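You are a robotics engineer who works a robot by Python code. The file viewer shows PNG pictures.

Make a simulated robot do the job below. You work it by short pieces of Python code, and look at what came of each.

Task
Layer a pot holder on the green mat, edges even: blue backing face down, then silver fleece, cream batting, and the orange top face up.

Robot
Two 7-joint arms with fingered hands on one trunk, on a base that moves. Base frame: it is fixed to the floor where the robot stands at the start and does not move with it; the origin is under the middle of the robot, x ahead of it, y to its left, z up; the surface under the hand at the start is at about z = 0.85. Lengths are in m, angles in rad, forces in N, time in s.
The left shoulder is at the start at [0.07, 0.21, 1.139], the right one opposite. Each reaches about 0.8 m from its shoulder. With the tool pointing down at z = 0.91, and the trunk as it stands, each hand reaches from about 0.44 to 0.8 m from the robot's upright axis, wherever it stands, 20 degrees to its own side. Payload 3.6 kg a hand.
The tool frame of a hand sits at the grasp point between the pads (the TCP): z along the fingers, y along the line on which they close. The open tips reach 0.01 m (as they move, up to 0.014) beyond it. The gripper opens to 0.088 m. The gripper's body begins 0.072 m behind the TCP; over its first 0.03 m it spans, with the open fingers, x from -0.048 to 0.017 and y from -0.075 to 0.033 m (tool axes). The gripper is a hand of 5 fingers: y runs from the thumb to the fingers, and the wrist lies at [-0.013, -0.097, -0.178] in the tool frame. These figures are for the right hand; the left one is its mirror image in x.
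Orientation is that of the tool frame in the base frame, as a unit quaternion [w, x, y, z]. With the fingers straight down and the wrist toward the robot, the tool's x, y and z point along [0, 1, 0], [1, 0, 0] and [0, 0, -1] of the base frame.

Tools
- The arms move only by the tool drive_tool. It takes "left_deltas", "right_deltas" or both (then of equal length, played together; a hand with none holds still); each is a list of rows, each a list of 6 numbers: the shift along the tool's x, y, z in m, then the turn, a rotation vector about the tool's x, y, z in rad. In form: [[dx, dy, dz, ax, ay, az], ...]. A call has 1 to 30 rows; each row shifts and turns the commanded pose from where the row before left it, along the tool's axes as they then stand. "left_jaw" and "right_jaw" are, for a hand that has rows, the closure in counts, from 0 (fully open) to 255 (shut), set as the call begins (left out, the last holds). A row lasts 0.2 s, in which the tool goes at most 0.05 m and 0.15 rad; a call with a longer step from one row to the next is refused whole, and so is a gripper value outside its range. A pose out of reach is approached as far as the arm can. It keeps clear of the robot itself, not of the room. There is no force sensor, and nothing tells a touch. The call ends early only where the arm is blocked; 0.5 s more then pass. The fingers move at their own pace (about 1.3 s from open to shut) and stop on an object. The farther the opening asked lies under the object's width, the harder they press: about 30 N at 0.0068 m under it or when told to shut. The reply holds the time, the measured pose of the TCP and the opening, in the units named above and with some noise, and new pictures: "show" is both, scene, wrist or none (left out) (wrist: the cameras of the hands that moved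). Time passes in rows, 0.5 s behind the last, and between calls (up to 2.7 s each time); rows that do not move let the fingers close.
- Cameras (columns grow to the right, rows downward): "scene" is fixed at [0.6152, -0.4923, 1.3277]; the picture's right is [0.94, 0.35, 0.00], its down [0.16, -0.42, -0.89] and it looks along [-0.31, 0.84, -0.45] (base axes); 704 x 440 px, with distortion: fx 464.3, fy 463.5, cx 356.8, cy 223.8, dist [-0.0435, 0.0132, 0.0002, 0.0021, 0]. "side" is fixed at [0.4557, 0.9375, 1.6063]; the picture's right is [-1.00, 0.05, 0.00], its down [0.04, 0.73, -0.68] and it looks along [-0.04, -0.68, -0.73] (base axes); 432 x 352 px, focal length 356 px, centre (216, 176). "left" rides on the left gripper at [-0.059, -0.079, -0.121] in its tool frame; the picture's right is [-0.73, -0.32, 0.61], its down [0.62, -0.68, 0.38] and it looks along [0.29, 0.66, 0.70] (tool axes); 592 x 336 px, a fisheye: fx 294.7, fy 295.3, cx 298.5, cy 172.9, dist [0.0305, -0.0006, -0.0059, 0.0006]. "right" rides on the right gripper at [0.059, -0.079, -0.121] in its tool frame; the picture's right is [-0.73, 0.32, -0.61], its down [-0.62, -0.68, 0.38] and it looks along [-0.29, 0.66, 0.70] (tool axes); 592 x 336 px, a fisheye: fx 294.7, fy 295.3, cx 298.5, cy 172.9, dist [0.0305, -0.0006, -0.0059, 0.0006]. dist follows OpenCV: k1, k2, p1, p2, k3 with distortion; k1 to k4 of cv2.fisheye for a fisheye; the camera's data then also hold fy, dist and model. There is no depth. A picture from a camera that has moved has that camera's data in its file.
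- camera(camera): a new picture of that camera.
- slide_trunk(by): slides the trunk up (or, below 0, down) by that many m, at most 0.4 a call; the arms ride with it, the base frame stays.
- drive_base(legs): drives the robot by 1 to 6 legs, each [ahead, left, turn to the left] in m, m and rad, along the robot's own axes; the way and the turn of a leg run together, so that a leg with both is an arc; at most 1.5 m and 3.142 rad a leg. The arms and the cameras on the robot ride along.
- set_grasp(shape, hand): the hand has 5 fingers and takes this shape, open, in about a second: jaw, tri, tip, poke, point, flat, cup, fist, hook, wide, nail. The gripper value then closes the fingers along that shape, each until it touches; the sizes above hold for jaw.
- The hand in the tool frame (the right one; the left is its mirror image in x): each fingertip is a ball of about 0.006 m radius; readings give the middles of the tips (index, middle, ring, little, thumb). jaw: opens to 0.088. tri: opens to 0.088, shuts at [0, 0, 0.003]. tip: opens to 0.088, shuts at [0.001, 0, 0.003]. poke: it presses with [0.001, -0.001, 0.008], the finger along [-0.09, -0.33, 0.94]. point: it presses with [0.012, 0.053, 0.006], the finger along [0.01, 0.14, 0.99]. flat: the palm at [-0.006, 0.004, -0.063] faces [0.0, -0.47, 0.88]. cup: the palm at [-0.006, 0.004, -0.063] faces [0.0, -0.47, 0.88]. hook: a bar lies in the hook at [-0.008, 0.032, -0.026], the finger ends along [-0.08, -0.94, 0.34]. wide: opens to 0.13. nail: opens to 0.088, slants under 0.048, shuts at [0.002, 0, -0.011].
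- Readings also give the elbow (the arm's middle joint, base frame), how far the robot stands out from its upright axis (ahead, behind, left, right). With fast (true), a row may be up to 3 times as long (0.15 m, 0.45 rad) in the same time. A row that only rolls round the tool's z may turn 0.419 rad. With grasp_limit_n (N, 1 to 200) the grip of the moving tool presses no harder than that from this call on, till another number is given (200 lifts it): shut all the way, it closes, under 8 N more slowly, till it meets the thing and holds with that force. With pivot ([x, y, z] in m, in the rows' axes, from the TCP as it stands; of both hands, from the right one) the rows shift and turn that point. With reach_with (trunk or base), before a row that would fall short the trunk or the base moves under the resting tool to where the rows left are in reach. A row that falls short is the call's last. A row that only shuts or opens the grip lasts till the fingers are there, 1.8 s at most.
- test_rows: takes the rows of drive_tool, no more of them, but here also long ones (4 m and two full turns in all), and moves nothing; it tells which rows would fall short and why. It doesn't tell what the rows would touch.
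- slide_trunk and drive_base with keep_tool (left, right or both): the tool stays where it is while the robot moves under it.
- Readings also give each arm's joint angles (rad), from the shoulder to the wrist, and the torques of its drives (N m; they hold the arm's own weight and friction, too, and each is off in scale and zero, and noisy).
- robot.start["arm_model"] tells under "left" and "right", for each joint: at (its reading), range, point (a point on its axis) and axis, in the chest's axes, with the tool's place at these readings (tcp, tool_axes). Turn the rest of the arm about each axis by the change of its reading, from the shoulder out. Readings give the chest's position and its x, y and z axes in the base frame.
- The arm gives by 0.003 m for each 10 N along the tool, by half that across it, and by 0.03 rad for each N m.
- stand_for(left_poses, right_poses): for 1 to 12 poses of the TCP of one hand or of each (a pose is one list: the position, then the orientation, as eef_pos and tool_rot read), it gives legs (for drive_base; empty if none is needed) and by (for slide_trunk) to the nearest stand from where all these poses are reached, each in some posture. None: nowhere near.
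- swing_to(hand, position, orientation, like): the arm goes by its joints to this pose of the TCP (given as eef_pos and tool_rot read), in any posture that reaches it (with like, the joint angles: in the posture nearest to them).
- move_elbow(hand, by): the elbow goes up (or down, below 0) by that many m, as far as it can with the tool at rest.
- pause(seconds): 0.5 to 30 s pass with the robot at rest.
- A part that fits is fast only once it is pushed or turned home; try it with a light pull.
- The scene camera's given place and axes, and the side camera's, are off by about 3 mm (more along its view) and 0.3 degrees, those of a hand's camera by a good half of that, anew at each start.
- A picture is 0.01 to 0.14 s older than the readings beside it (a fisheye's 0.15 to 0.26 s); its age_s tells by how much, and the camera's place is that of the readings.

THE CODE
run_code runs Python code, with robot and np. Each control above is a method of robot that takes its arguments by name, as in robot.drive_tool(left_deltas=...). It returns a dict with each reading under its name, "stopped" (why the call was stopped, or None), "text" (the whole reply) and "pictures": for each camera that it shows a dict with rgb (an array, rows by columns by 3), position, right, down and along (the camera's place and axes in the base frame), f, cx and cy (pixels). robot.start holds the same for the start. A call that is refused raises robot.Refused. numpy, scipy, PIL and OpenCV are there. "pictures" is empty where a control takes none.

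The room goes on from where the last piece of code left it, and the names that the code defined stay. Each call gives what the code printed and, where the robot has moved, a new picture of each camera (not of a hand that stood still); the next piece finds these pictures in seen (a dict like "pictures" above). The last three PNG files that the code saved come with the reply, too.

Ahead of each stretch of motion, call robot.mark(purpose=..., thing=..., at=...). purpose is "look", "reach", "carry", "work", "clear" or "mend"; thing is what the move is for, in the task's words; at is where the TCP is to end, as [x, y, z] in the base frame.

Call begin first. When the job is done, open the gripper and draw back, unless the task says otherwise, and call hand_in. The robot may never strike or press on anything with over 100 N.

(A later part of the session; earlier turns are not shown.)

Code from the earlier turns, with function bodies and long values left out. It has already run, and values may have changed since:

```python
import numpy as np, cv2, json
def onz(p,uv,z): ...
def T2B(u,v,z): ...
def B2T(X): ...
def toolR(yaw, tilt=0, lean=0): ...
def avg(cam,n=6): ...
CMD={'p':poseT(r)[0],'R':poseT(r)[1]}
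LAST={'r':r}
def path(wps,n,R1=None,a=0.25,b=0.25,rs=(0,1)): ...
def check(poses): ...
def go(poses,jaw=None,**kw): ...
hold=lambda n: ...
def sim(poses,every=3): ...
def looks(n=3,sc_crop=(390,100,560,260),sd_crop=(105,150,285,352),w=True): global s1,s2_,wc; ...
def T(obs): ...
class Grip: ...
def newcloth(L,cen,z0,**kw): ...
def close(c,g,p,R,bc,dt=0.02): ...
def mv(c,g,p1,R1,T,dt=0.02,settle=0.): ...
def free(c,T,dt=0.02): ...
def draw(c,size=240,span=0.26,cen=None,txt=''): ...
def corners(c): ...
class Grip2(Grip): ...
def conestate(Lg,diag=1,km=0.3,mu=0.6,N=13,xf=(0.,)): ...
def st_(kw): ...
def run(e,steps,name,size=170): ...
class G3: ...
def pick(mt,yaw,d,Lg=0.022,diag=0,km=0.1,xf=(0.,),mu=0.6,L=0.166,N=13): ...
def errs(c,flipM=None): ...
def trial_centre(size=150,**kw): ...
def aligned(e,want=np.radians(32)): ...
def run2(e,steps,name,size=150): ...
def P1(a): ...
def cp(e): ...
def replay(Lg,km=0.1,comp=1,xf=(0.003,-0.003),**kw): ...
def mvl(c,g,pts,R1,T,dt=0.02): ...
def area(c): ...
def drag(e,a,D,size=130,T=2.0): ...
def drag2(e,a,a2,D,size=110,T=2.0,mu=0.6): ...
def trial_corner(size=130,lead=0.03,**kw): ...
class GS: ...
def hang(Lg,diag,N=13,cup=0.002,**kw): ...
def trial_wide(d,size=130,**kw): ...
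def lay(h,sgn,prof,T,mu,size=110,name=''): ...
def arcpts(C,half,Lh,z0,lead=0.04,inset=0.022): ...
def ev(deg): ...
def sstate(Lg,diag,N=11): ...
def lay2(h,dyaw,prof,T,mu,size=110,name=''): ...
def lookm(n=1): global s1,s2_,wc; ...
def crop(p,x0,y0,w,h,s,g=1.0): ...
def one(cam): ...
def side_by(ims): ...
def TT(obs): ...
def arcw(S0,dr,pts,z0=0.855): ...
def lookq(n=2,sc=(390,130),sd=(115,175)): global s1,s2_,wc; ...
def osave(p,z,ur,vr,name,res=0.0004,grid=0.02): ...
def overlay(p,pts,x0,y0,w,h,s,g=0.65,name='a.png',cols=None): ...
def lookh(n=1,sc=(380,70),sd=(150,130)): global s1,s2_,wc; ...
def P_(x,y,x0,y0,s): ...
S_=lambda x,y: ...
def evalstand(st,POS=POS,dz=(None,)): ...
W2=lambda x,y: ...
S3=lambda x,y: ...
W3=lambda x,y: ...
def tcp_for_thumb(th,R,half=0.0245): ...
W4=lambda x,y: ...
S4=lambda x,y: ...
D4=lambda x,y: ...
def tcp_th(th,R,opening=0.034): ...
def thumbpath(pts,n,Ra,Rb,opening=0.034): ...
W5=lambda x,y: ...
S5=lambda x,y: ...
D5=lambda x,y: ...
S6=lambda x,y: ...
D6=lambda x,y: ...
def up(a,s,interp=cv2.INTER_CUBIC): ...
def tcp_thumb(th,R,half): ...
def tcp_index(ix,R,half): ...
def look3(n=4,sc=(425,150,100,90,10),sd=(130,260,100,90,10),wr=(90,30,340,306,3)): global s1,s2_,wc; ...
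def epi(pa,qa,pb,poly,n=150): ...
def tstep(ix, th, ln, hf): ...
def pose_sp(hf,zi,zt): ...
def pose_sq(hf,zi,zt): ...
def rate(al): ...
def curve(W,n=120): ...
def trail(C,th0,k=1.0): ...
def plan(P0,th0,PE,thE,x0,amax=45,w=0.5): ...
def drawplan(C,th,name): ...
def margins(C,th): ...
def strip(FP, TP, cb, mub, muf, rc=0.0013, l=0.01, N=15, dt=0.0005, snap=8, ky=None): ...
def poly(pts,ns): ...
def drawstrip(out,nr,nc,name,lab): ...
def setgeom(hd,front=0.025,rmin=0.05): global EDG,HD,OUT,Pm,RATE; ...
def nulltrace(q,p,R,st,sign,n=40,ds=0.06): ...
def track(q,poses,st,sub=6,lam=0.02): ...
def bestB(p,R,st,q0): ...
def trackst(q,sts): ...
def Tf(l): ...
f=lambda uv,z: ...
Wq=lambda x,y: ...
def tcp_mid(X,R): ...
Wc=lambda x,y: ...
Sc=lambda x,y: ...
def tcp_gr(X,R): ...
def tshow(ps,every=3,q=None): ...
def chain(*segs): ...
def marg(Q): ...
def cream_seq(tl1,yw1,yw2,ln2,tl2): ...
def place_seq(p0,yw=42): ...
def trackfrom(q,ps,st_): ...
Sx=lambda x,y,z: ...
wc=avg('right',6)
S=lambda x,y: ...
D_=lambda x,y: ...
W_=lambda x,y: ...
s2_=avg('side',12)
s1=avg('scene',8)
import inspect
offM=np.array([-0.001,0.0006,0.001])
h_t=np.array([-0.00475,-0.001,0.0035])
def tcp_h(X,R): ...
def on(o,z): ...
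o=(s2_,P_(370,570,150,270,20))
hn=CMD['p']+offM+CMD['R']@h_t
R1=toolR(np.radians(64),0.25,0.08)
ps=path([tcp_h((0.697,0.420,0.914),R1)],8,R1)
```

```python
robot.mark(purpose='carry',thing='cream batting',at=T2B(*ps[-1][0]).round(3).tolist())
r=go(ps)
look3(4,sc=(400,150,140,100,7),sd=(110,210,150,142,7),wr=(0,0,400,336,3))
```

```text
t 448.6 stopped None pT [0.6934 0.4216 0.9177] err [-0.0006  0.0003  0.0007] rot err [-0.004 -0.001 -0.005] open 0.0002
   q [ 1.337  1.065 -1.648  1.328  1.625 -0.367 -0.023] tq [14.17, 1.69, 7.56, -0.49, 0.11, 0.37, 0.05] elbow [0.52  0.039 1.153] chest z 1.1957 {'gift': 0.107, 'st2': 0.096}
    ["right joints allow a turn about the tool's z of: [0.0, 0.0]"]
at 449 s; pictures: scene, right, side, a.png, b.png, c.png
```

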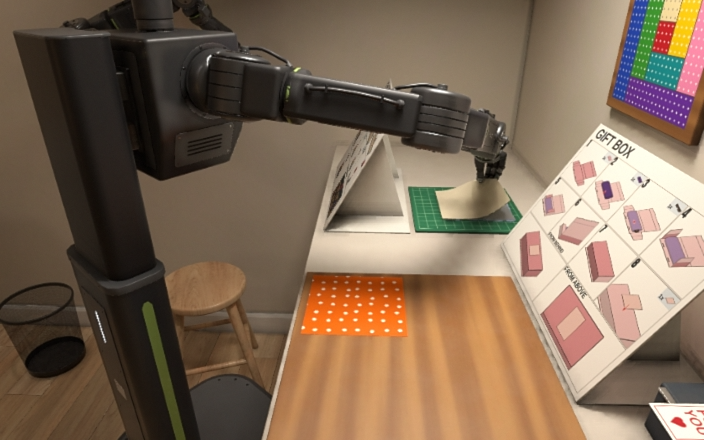

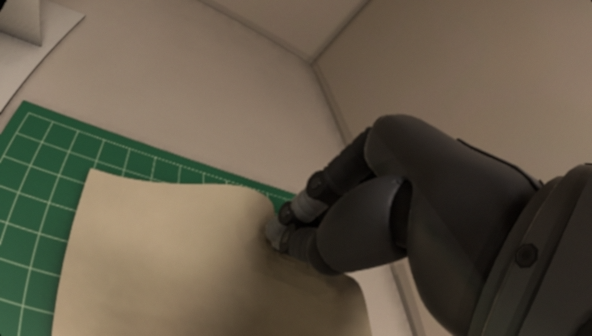

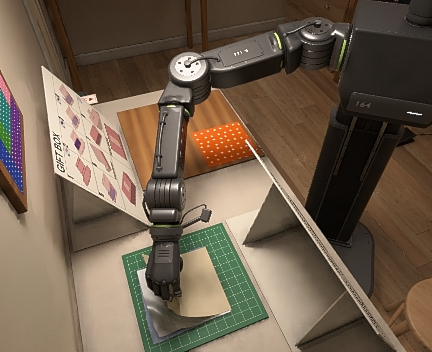

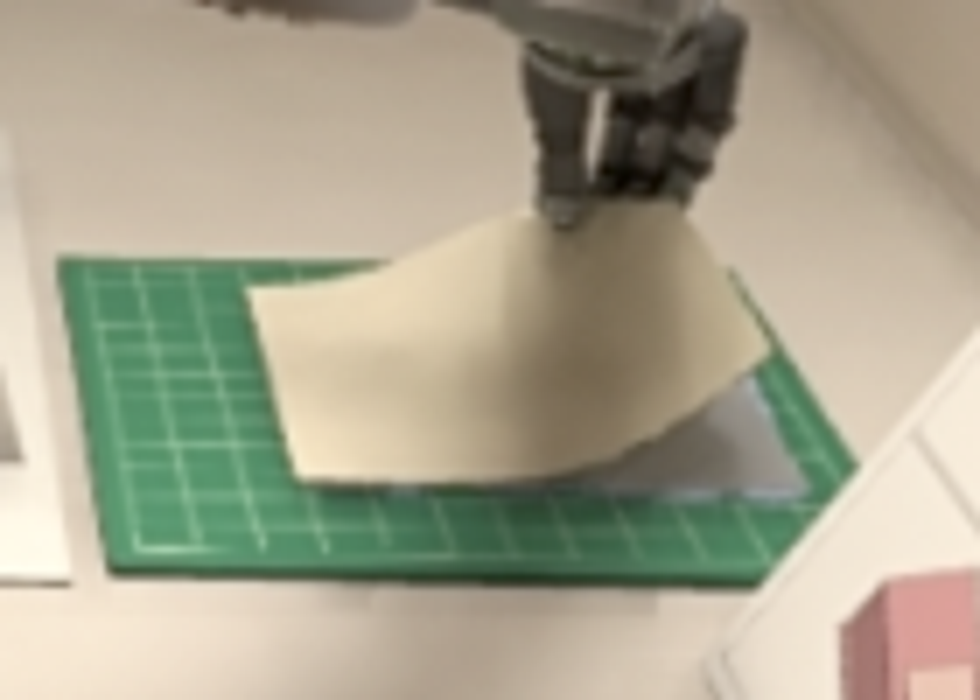

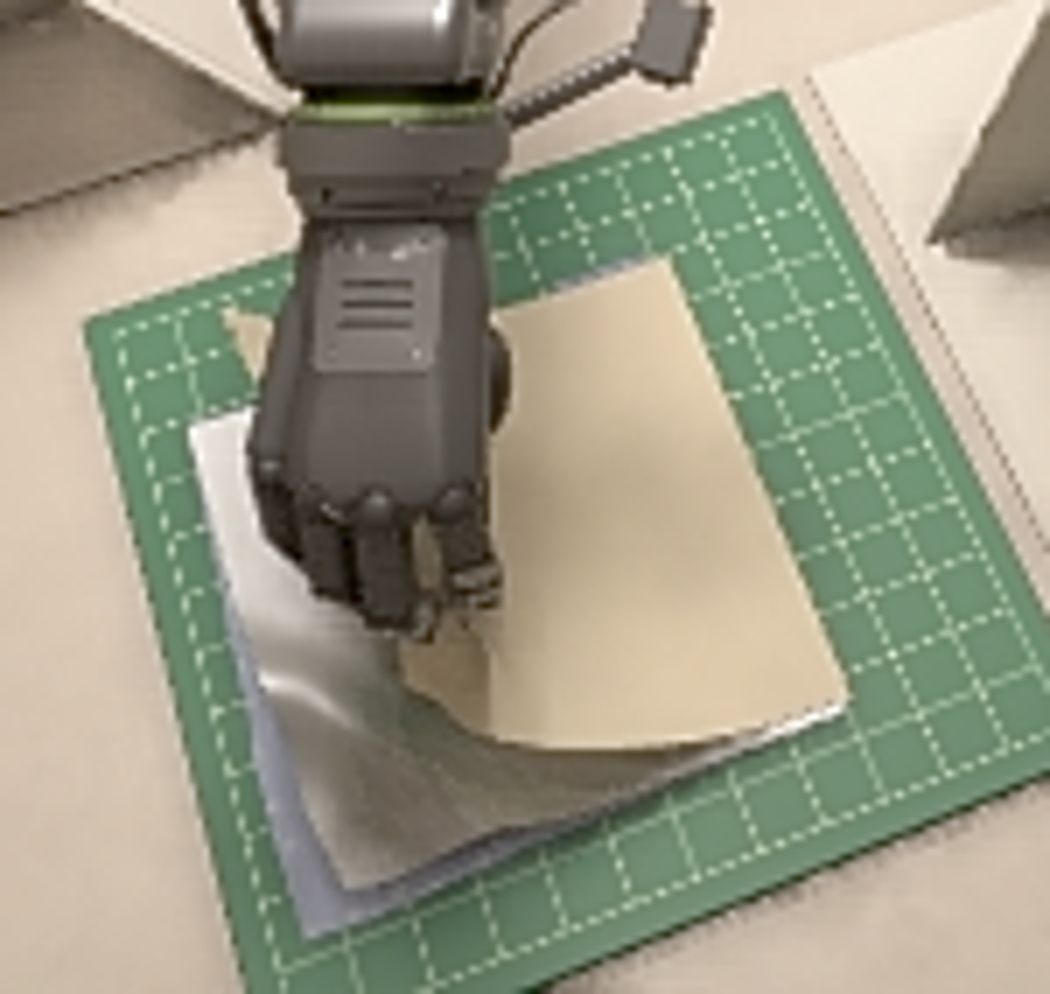

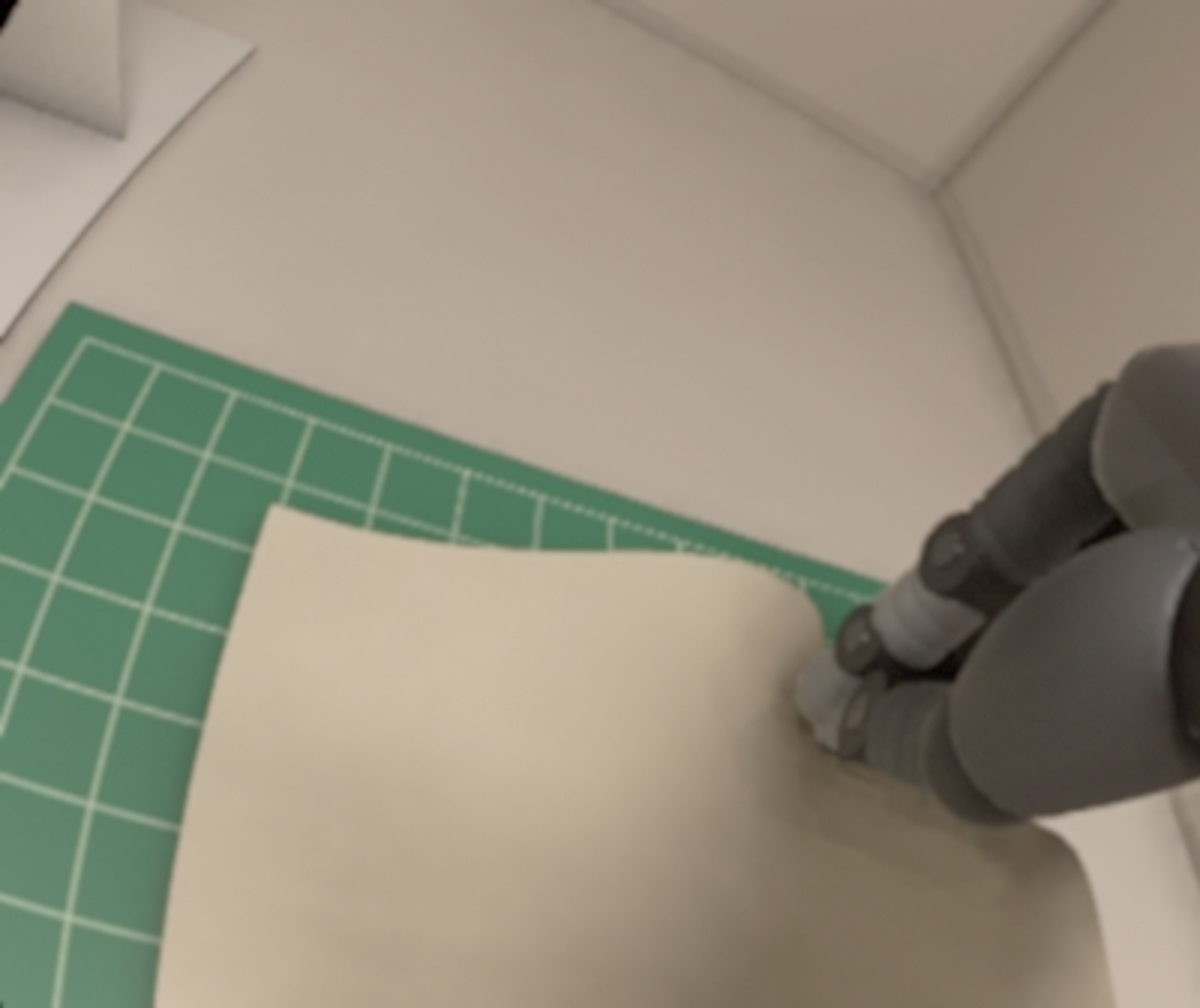

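```python
for nm,xy in dict(A=(850,698),D=(667,255)).items():
    print(nm,'side',on(D_(*xy),0.861))
print('A scene',on(S(247,287),0.861),'D scene',on(S(297,478),0.861))
print('A wrist',on(W_(272,505),0.861))
print('A tri',Tf([D_(850,698),S(247,287),W_(272,505)]),'D tri',Tf([D_(667,255),S(297,478)]),'C tri',Tf([D_(219,306),S(772,352)]))
o=D_(399,678)
hn=CMD['p']+offM+CMD['R']@h_t
print(hn)
for z in (0.90,0.89,0.88,0.87,0.86): X=on(o,z); print(X,np.linalg.norm(X-hn).round(3))
```

```text
A side [0.5896 0.4708 0.861 ]
D side [0.5866 0.3056 0.861 ]
A scene [0.5929 0.4704 0.861 ] D scene [0.59   0.3057 0.861 ]
A wrist [0.5904 0.468  0.861 ]
A tri [0.5909 0.4697 0.8606] D tri [0.5883 0.3055 0.8614] C tri [0.7357 0.2993 0.9113]
[0.697 0.42  0.914]
[0.7155 0.4313 0.9   ] 0.026
[0.7152 0.4269 0.89  ] 0.031
[0.715  0.4225 0.88  ] 0.039
[0.7148 0.4181 0.87  ] 0.048
[0.7145 0.4137 0.86  ] 0.057
at 449 s; pictures: none, as the robot has not moved
```

```python
R1=toolR(np.radians(67),0.28,0.05)
ps=path([tcp_h((0.7008,0.4228,0.9125),R1)],4,R1)
Q=tshow(ps,4)
robot.mark(purpose='carry',thing='cream batting',at=T2B(*ps[-1][0]).round(3).tolist())
r=go(ps)
look3(4,sc=(400,150,140,100,7),sd=(110,210,150,142,7),wr=(0,0,400,336,3))
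```

```text
[0.698 0.424 0.915] [ 1.3   1.06 -1.61  1.3   1.71 -0.35 -0.18] m0.96 g0.101 s0.098
[0.698 0.424 0.915] [ 1.3   1.06 -1.61  1.3   1.71 -0.35 -0.18] m0.96 g0.101 s0.098
t 449.8 stopped None pT [0.6978 0.4252 0.9161] err [0.0002 0.0013 0.0007] rot err [-0.005  0.001 -0.001] open 0.0002
   q [ 1.299  1.058 -1.602  1.3    1.714 -0.351 -0.182] tq [14.32, 1.95, 7.48, -0.48, 0.12, 0.46, 0.09] elbow [0.518 0.043 1.145] chest z 1.1957 {'gift': 0.101, 'st2': 0.099}
    ["right joints allow a turn about the tool's z of: [0.0, 0.0]"]
at 450 s; pictures: scene, right, side, a.png, b.png, c.png
```

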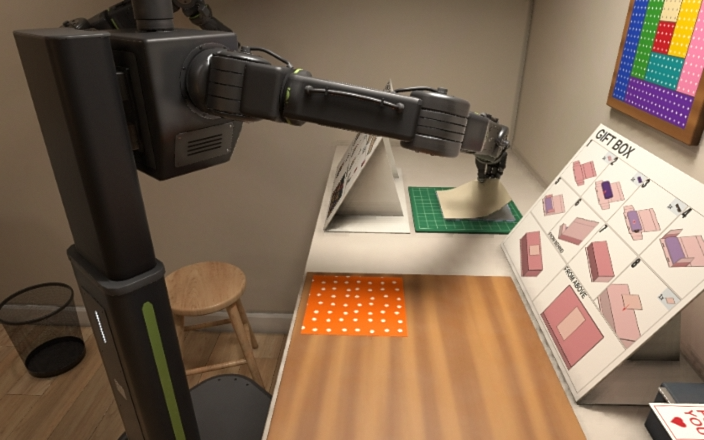

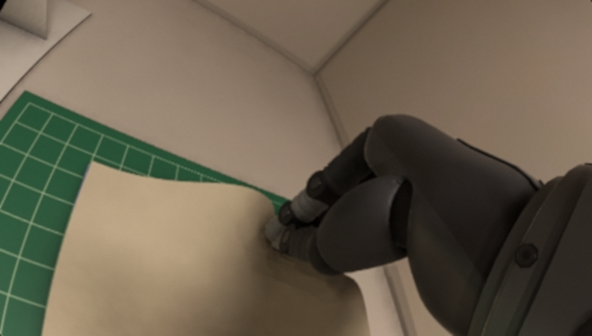

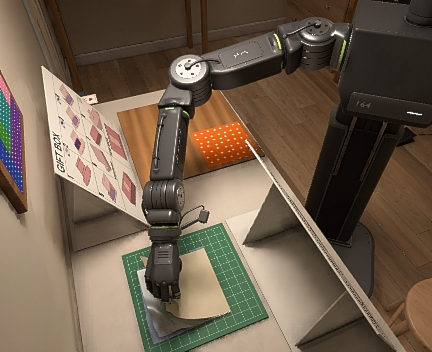

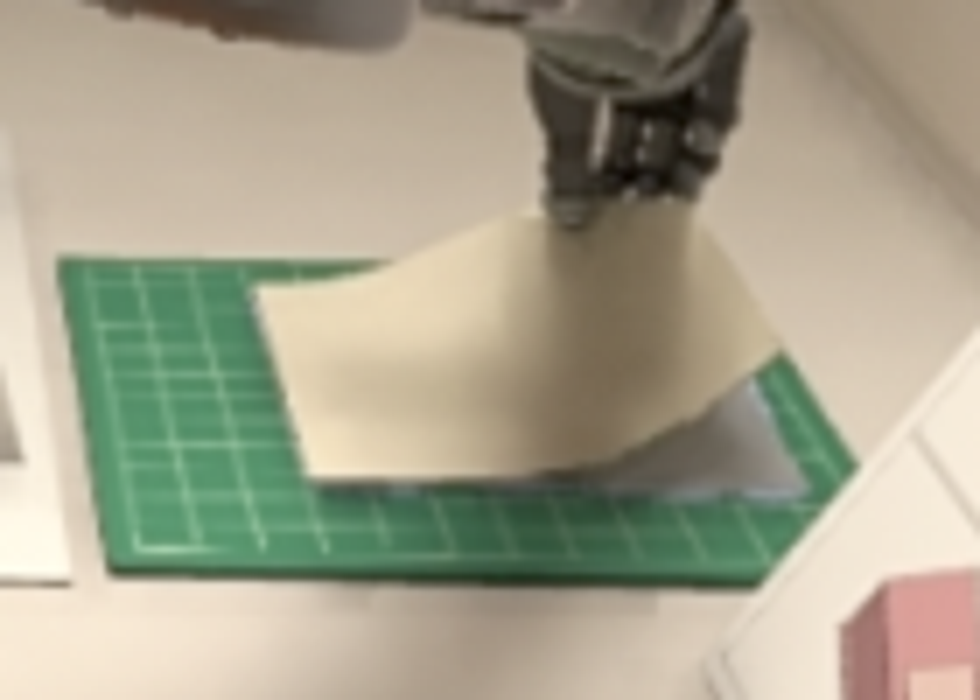

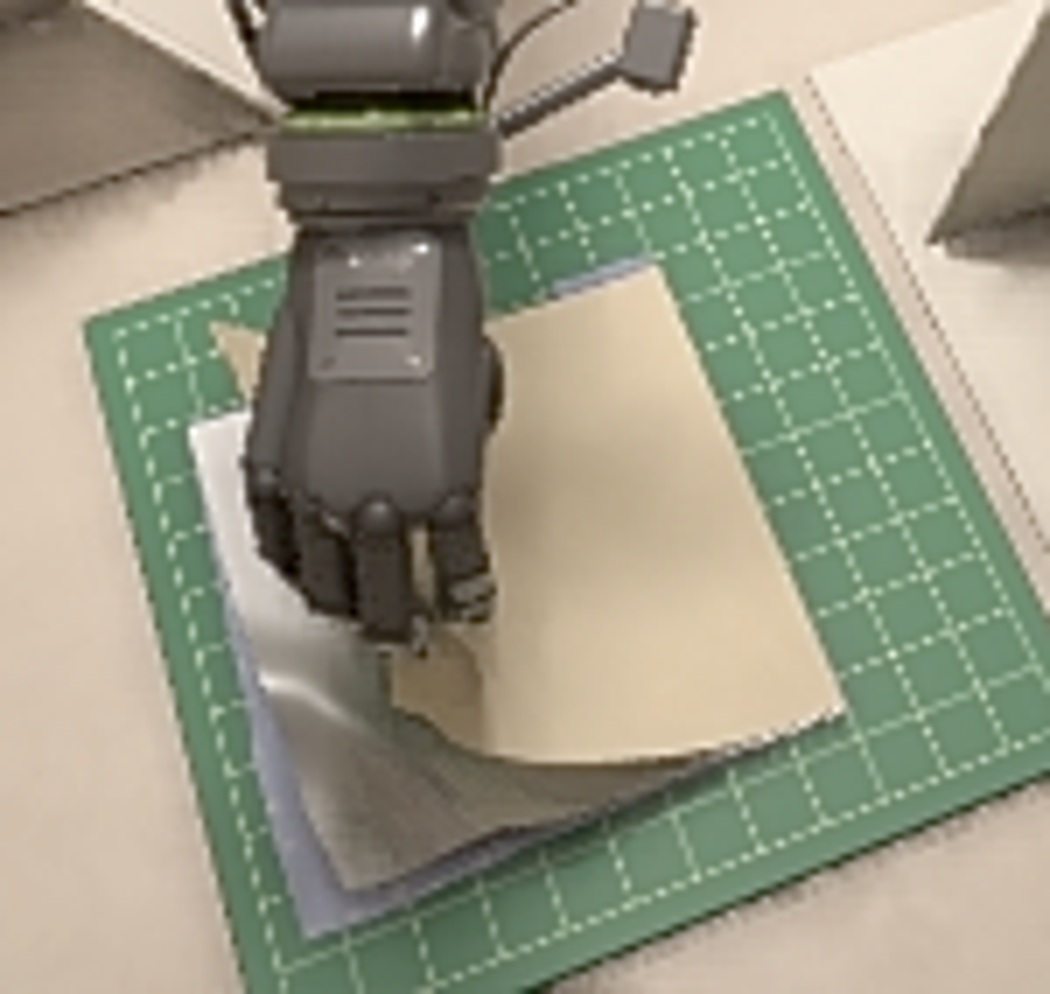

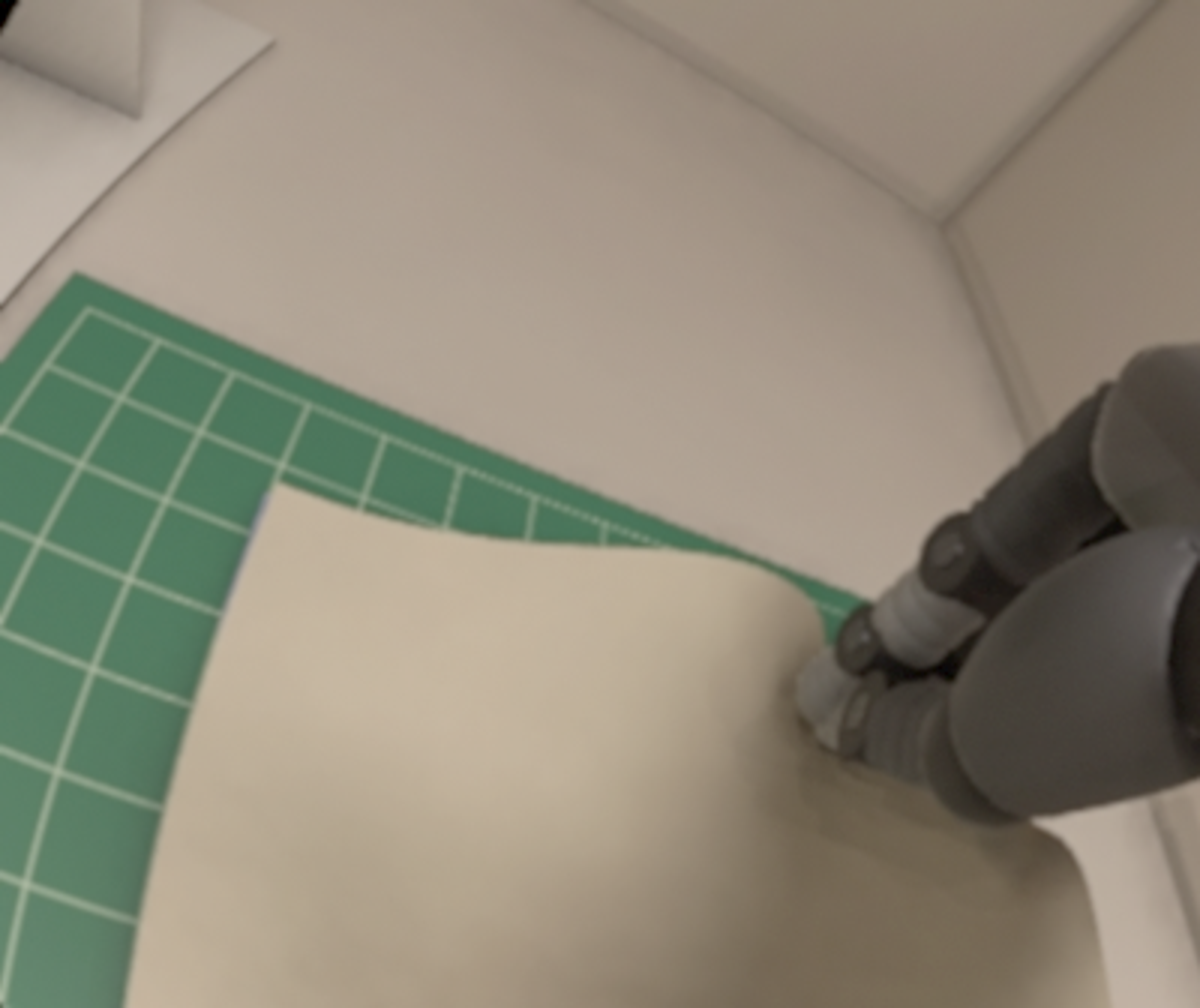

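```python
print('A',on(D_(842,708),0.861),'D',on(D_(655,263),0.861))
robot.mark(purpose='clear',thing='cream batting',at=T2B(*CMD['p']).round(3).tolist())
r=go(hold(3),jaw=150)
look3(4,sc=(400,150,140,100,7),sd=(110,210,150,142,7),wr=(0,0,400,336,3))
```

```text
A [0.5931 0.4727 0.861 ] D [0.5916 0.307  0.861 ]
t 451.6 stopped None pT [0.6979 0.4252 0.916 ] err [0.0003 0.0013 0.0006] rot err [-0.005  0.002 -0.003] open 0.0358
   q [ 1.299  1.058 -1.602  1.3    1.714 -0.351 -0.182] tq [14.97, 2.34, 7.19, -0.18, 0.06, 0.42, 0.1] elbow [0.518 0.043 1.145] chest z 1.1957 {'gift': 0.101, 'st2': 0.099}
    ["right joints allow a turn about the tool's z of: [0.0, 0.0]"]
at 452 s; pictures: scene, right, side, a.png, b.png, c.png
```

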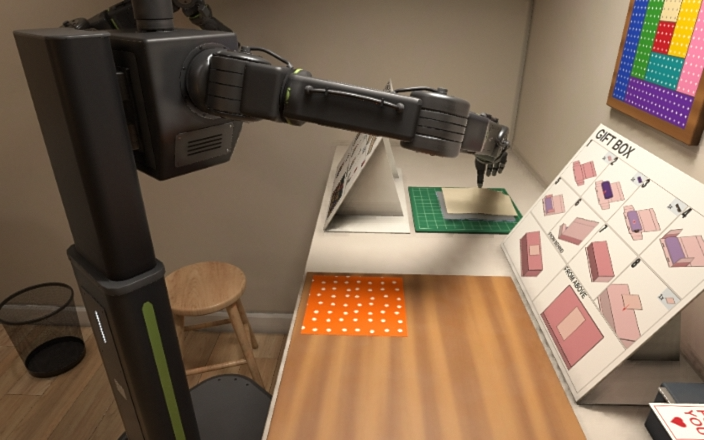

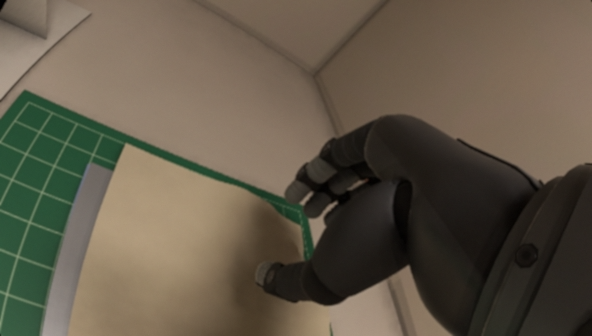

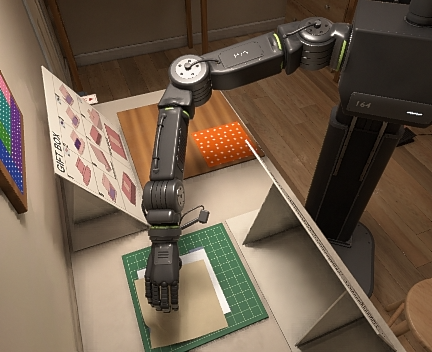

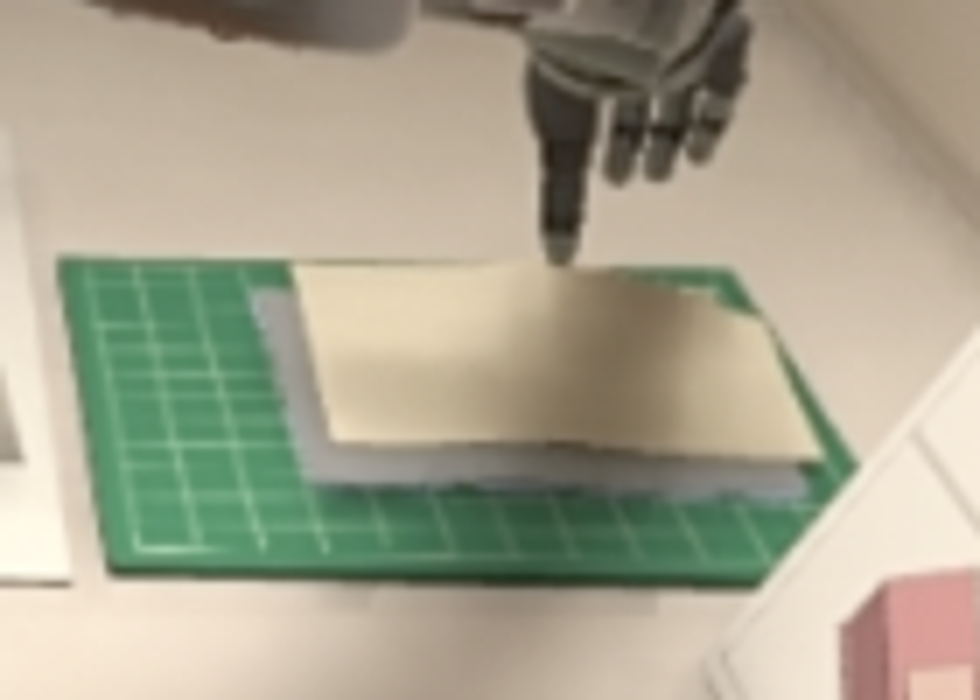

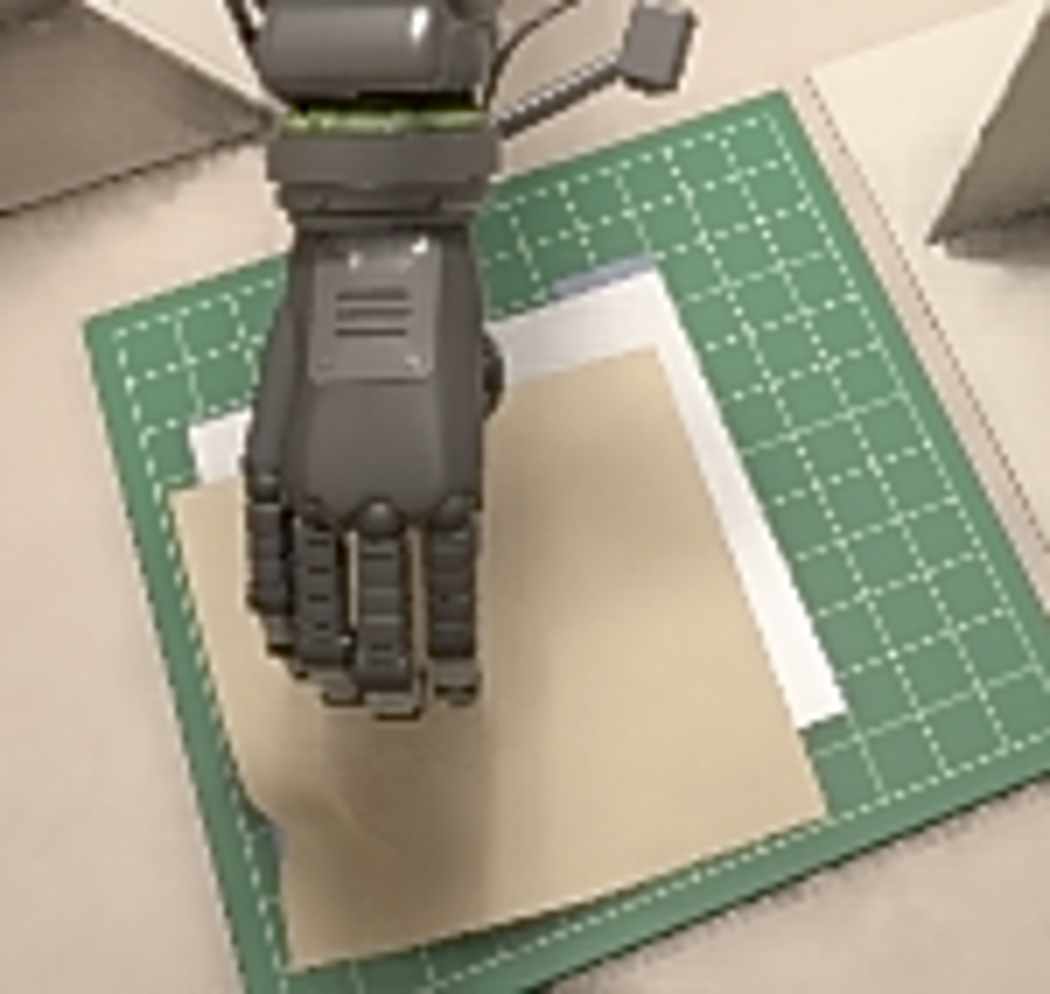

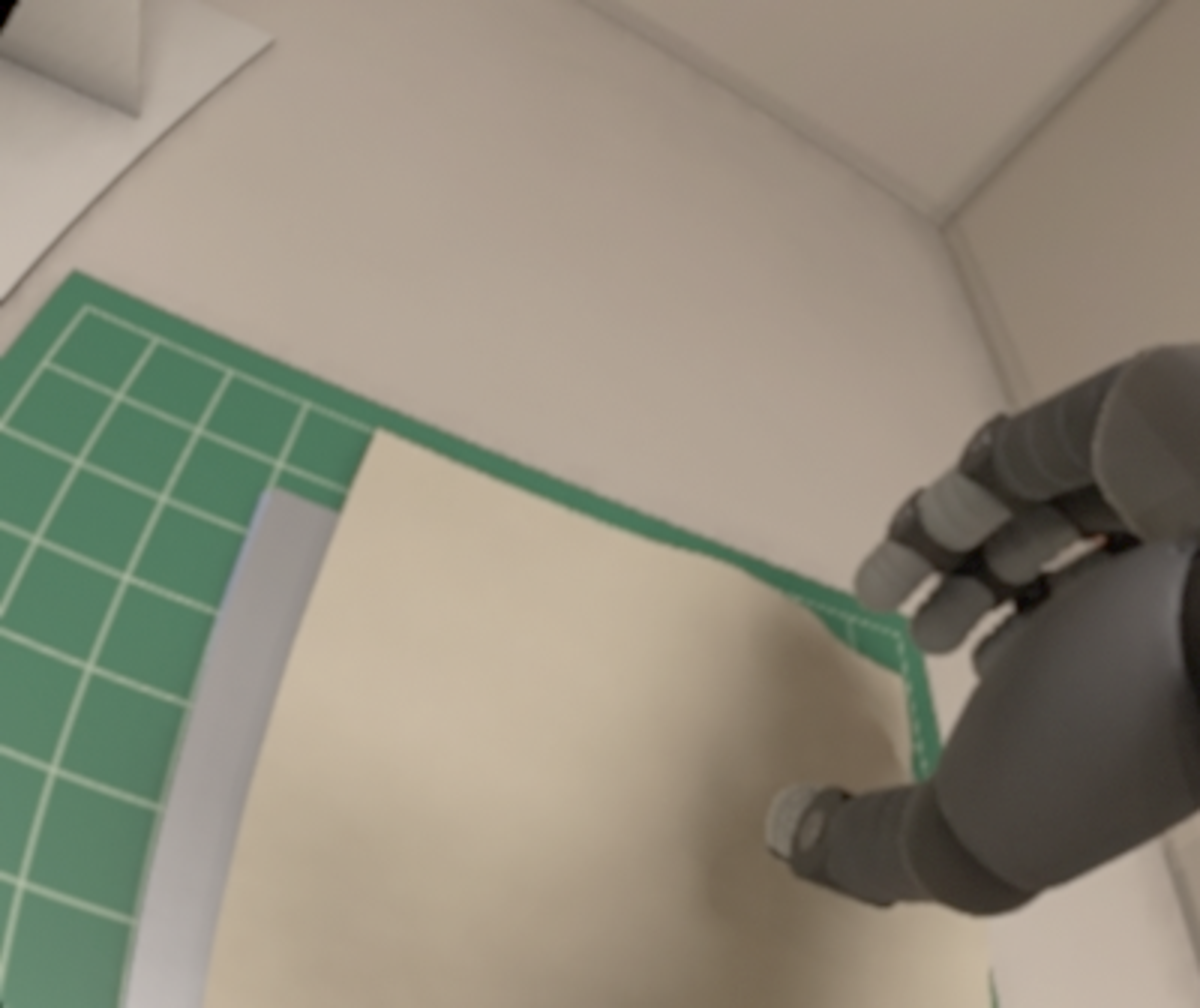

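```python
print('A',on(D_(828,815),0.859),Tf([D_(828,815),S(291,264),W_(378,428)]))
print('D',on(D_(655,346),0.861),Tf([D_(655,346),S(331,441)]))
print('C',on(D_(168,492),0.862),Tf([D_(168,492),S(823,465)]))
print('B',on(D_(292,970),0.858),Tf([D_(292,970),W_(902,674)]))
osave(s2_,0.860,(0.56,0.80),(0.27,0.53),'a.png',0.0003,0.02)
osave(s1,0.860,(0.56,0.80),(0.27,0.53),'b.png',0.0003,0.02)
crop(s1,430,175,100,55,12,0.75).save('c.png')
```

```text
A [0.6091 0.4996 0.859 ] [0.6107 0.4984 0.8583]
D [0.6027 0.337  0.861 ] [0.6041 0.3365 0.8605]
C [0.766  0.3286 0.862 ] [0.7674 0.3263 0.8587]
B [0.7664 0.4825 0.858 ] [0.7669 0.4817 0.857 ]
at 452 s; pictures: a.png, b.png, c.png
```

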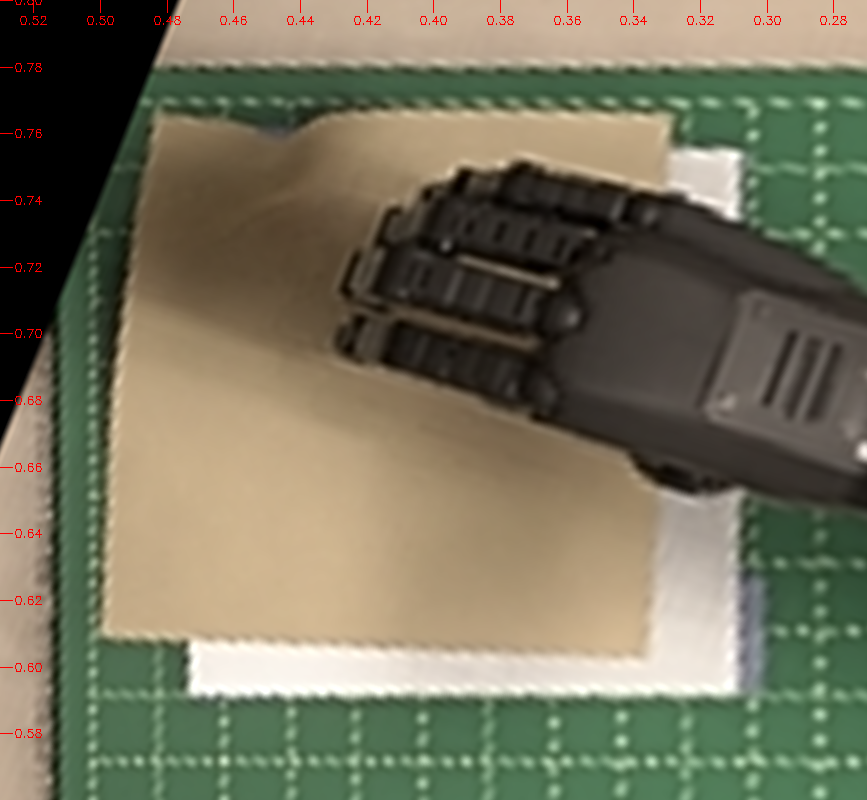

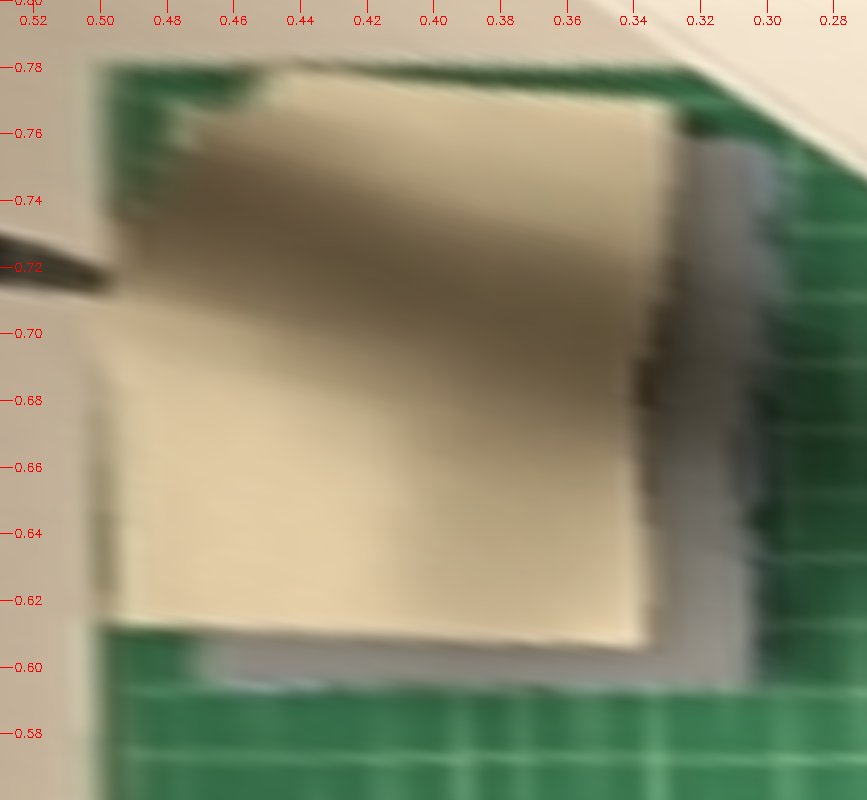

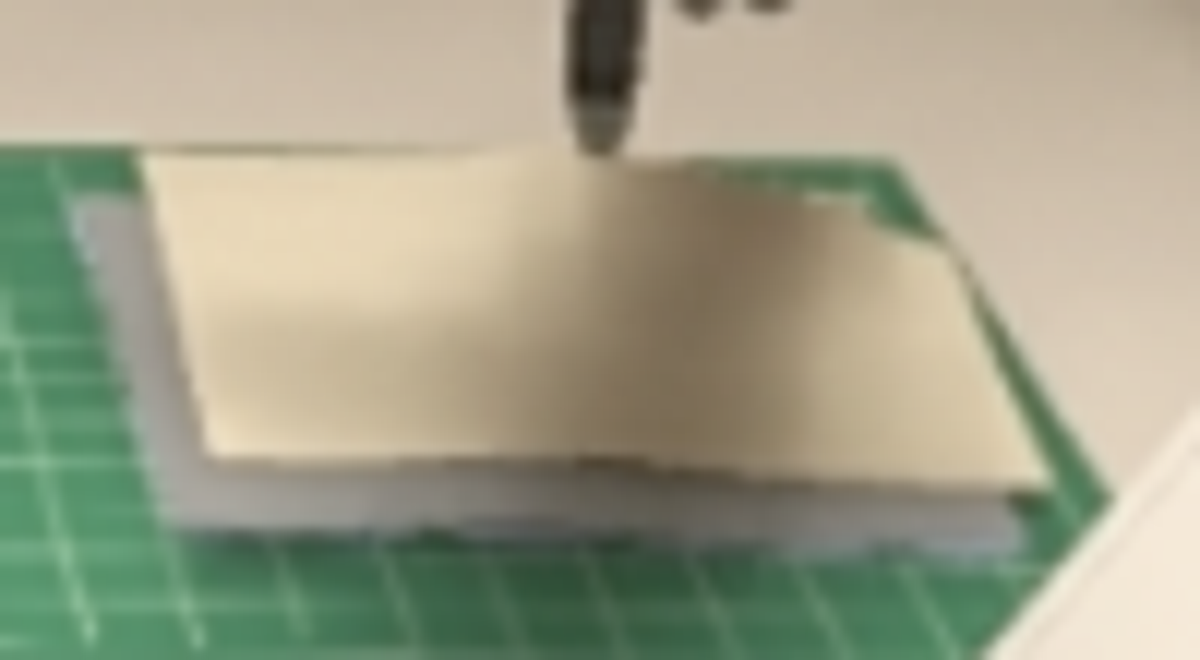

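```python
wc=avg('right',4); s2_=avg('side',6)
crop(wc,110,125,210,120,6,0.6).save('a.png'); crop(s2_,140,312,100,40,12,0.7).save('b.png')
```

```text
at 452 s; pictures: a.png, b.png
```

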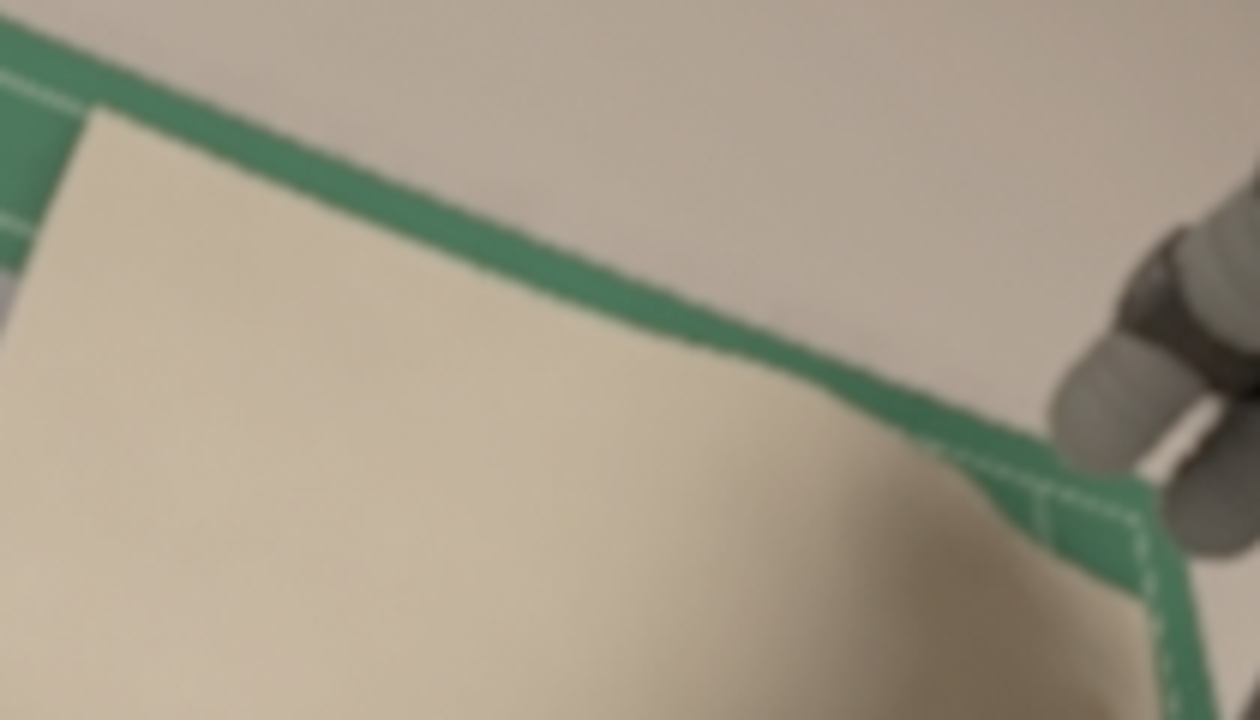

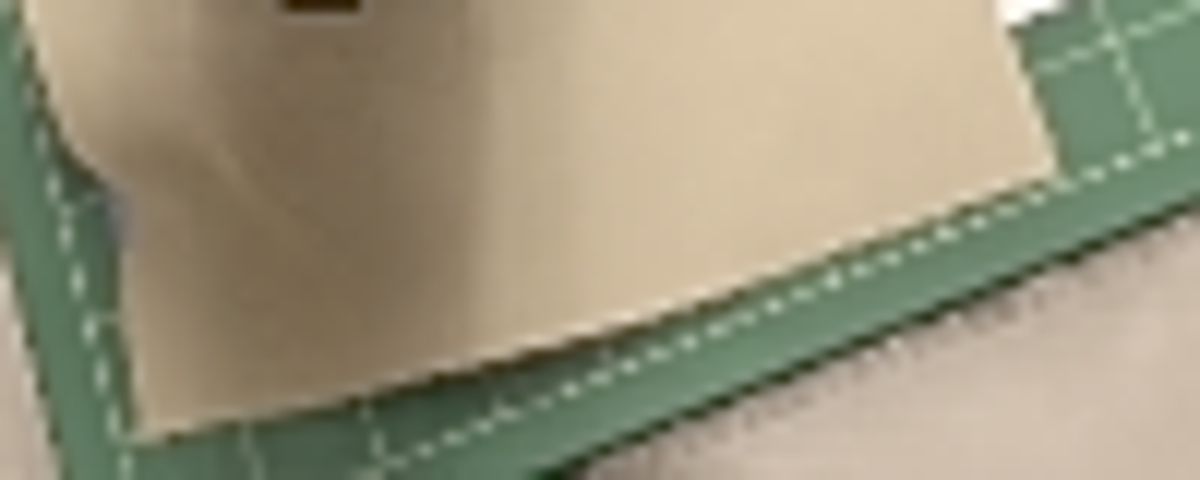

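```python
we=[(98,104),(250,170),(400,232),(550,297),(680,343),(760,362),(820,385),(880,420),(950,462),(1010,522),(1070,563),(1143,600)]
se=[(1057,173),(900,225),(750,283),(600,330),(500,358),(400,388),(300,410),(200,430),(140,440)]
def curve(pic,pts,z): return np.array([on((pic,p),z)[:2] for p in pts])
sp=[P_(x,y,140,312,12) for x,y in se]
for x,y in we:
    o=(wc,P_(x,y,110,125,6)); best=None
    for z in np.arange(0.852,0.89,0.0005):
        X=on(o,z); c=curve(s2_,sp,z)[:, :]; i=np.argsort(c[:,0]); v=np.interp(X[0],c[i,0],c[i,1])
        d=abs(v-0.0015-X[1])
        if best is None or d<best[0]: best=(d,X)
    print(best[1].round(4))
r=LAST['r']; print(np.array(r['right_fingertips']).round(4))
```

```text
[0.6101 0.4973 0.858 ]
[0.6299 0.4963 0.8585]
[0.6498 0.4956 0.859 ]
[0.6705 0.4947 0.859 ]
[0.6884 0.4939 0.8605]
[0.6989 0.4934 0.863 ]
[0.7078 0.4929 0.8635]
[0.7176 0.4913 0.863 ]
[0.7296 0.4894 0.862 ]
[0.7426 0.4863 0.858 ]
[0.7538 0.4834 0.857 ]
[0.7672 0.481  0.857 ]
[[ 0.0043  0.0248  0.0039]
 [-0.0093  0.0243  0.0027]
 [-0.0225  0.0252  0.0005]
 [-0.0362  0.0256 -0.0101]
 [ 0.0003 -0.0248  0.0032]]
at 452 s; pictures: none, as the robot has not moved
```

```python
offM=np.array([-0.0003,0.001,0.0007])
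mid0=np.array([-0.009,0.050,0.003]); tips0=np.array([[0.005,0.049,0.002],[-0.009,0.05,0.003],[-0.023,0.05,0],[-0.036,0.048,-0.016],[0,-0.05,0.001]])
def tcp_m0(X,R): return np.array(X)-R@mid0-offM
for yaw,tilt,lean in [(82,-0.14,0.07),(76,-0.14,0.07)]:
    R1=toolR(np.radians(yaw),tilt,lean); R2=toolR(np.radians(yaw+2.4),tilt,lean)
    p1=tcp_m0((0.716,0.506,0.8628),R1); p2=tcp_m0((0.699,0.474,0.8645),R2)
    print((p1+offM+tips0@R1.T).round(4))
    ps=chain(([p1+[0,0,0.025],p1],12,R1,dict(rs=(0,0.6))),([p2],8,R2,{}))
    Q=tshow(ps,3)
    t=check(ps)
```

```text
[[0.7021 0.5072 0.8649]
 [0.716  0.506  0.8628]
 [0.7301 0.5043 0.8648]
 [0.744  0.5025 0.88  ]
 [0.6935 0.4095 0.8794]]
[0.699 0.435 0.914] [ 1.32  0.96 -1.57  1.16  1.82 -0.54 -0.34] m0.87 g0.108 s0.090
[0.7   0.454 0.904] [ 1.37  0.68 -1.54  0.7   1.93 -0.92 -0.63] m0.50 g0.132 s0.028
[0.701 0.458 0.884] [ 1.35  0.49 -1.51  0.33  1.98 -1.04 -0.84] m0.30 g0.142 s-0.029
[0.701 0.458 0.873] [ 1.33  0.42 -1.49  0.2   2.   -1.05 -0.91] m0.17 g0.142 s-0.049
[0.696 0.447 0.873] [ 1.32  0.58 -1.52  0.5   1.96 -1.   -0.78] m0.42 g0.130 s-0.003
[0.688 0.431 0.874] [ 1.32  0.7  -1.55  0.72  1.93 -0.96 -0.7 ] m0.46 g0.118 s0.032
[0.686 0.425 0.874] [ 1.32  0.73 -1.55  0.77  1.93 -0.95 -0.69] m0.46 g0.115 s0.040
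max step 0.0073 0.092
every row is in reach
right fingertips at the last pose, as now bent (base frame): [[0.501, 0.645, 0.87], [0.515, 0.648, 0.869], [0.529, 0.653, 0.871], [0.541, 0.658, 0.88], [0.517, 0.599, 0.876]]
[[0.7023 0.5087 0.8649]
 [0.716  0.506  0.8628]
 [0.7298 0.5028 0.8648]
 [0.7435 0.4996 0.88  ]
 [0.6836 0.4124 0.8794]]
[0.697 0.435 0.914] [ 1.34  0.97 -1.59  1.18  1.77 -0.52 -0.26] m0.89 g0.111 s0.090
[0.696 0.455 0.905] [ 1.38  0.73 -1.58  0.81  1.87 -0.85 -0.45] m0.56 g0.137 s0.038
[0.696 0.46  0.884] [ 1.35  0.59 -1.57  0.58  1.91 -0.94 -0.57] m0.48 g0.143 s0.002
[0.696 0.46  0.873] [ 1.33  0.57 -1.56  0.54  1.92 -0.93 -0.61] m0.49 g0.141 s-0.006
[0.691 0.449 0.873] [ 1.33  0.65 -1.58  0.68  1.9  -0.9  -0.55] m0.51 g0.133 s0.017
[0.683 0.432 0.874] [ 1.34  0.75 -1.59  0.84  1.87 -0.88 -0.5 ] m0.53 g0.124 s0.043
[0.681 0.427 0.874] [ 1.34  0.78 -1.6   0.89  1.87 -0.87 -0.49] m0.54 g0.121 s0.050
max step 0.0075 0.083
every row is in reach
right fingertips at the last pose, as now bent (base frame): [[0.499, 0.646, 0.87], [0.513, 0.647, 0.869], [0.526, 0.65, 0.871], [0.54, 0.654, 0.879], [0.51, 0.598, 0.876]]
at 452 s; pictures: scene, side
```

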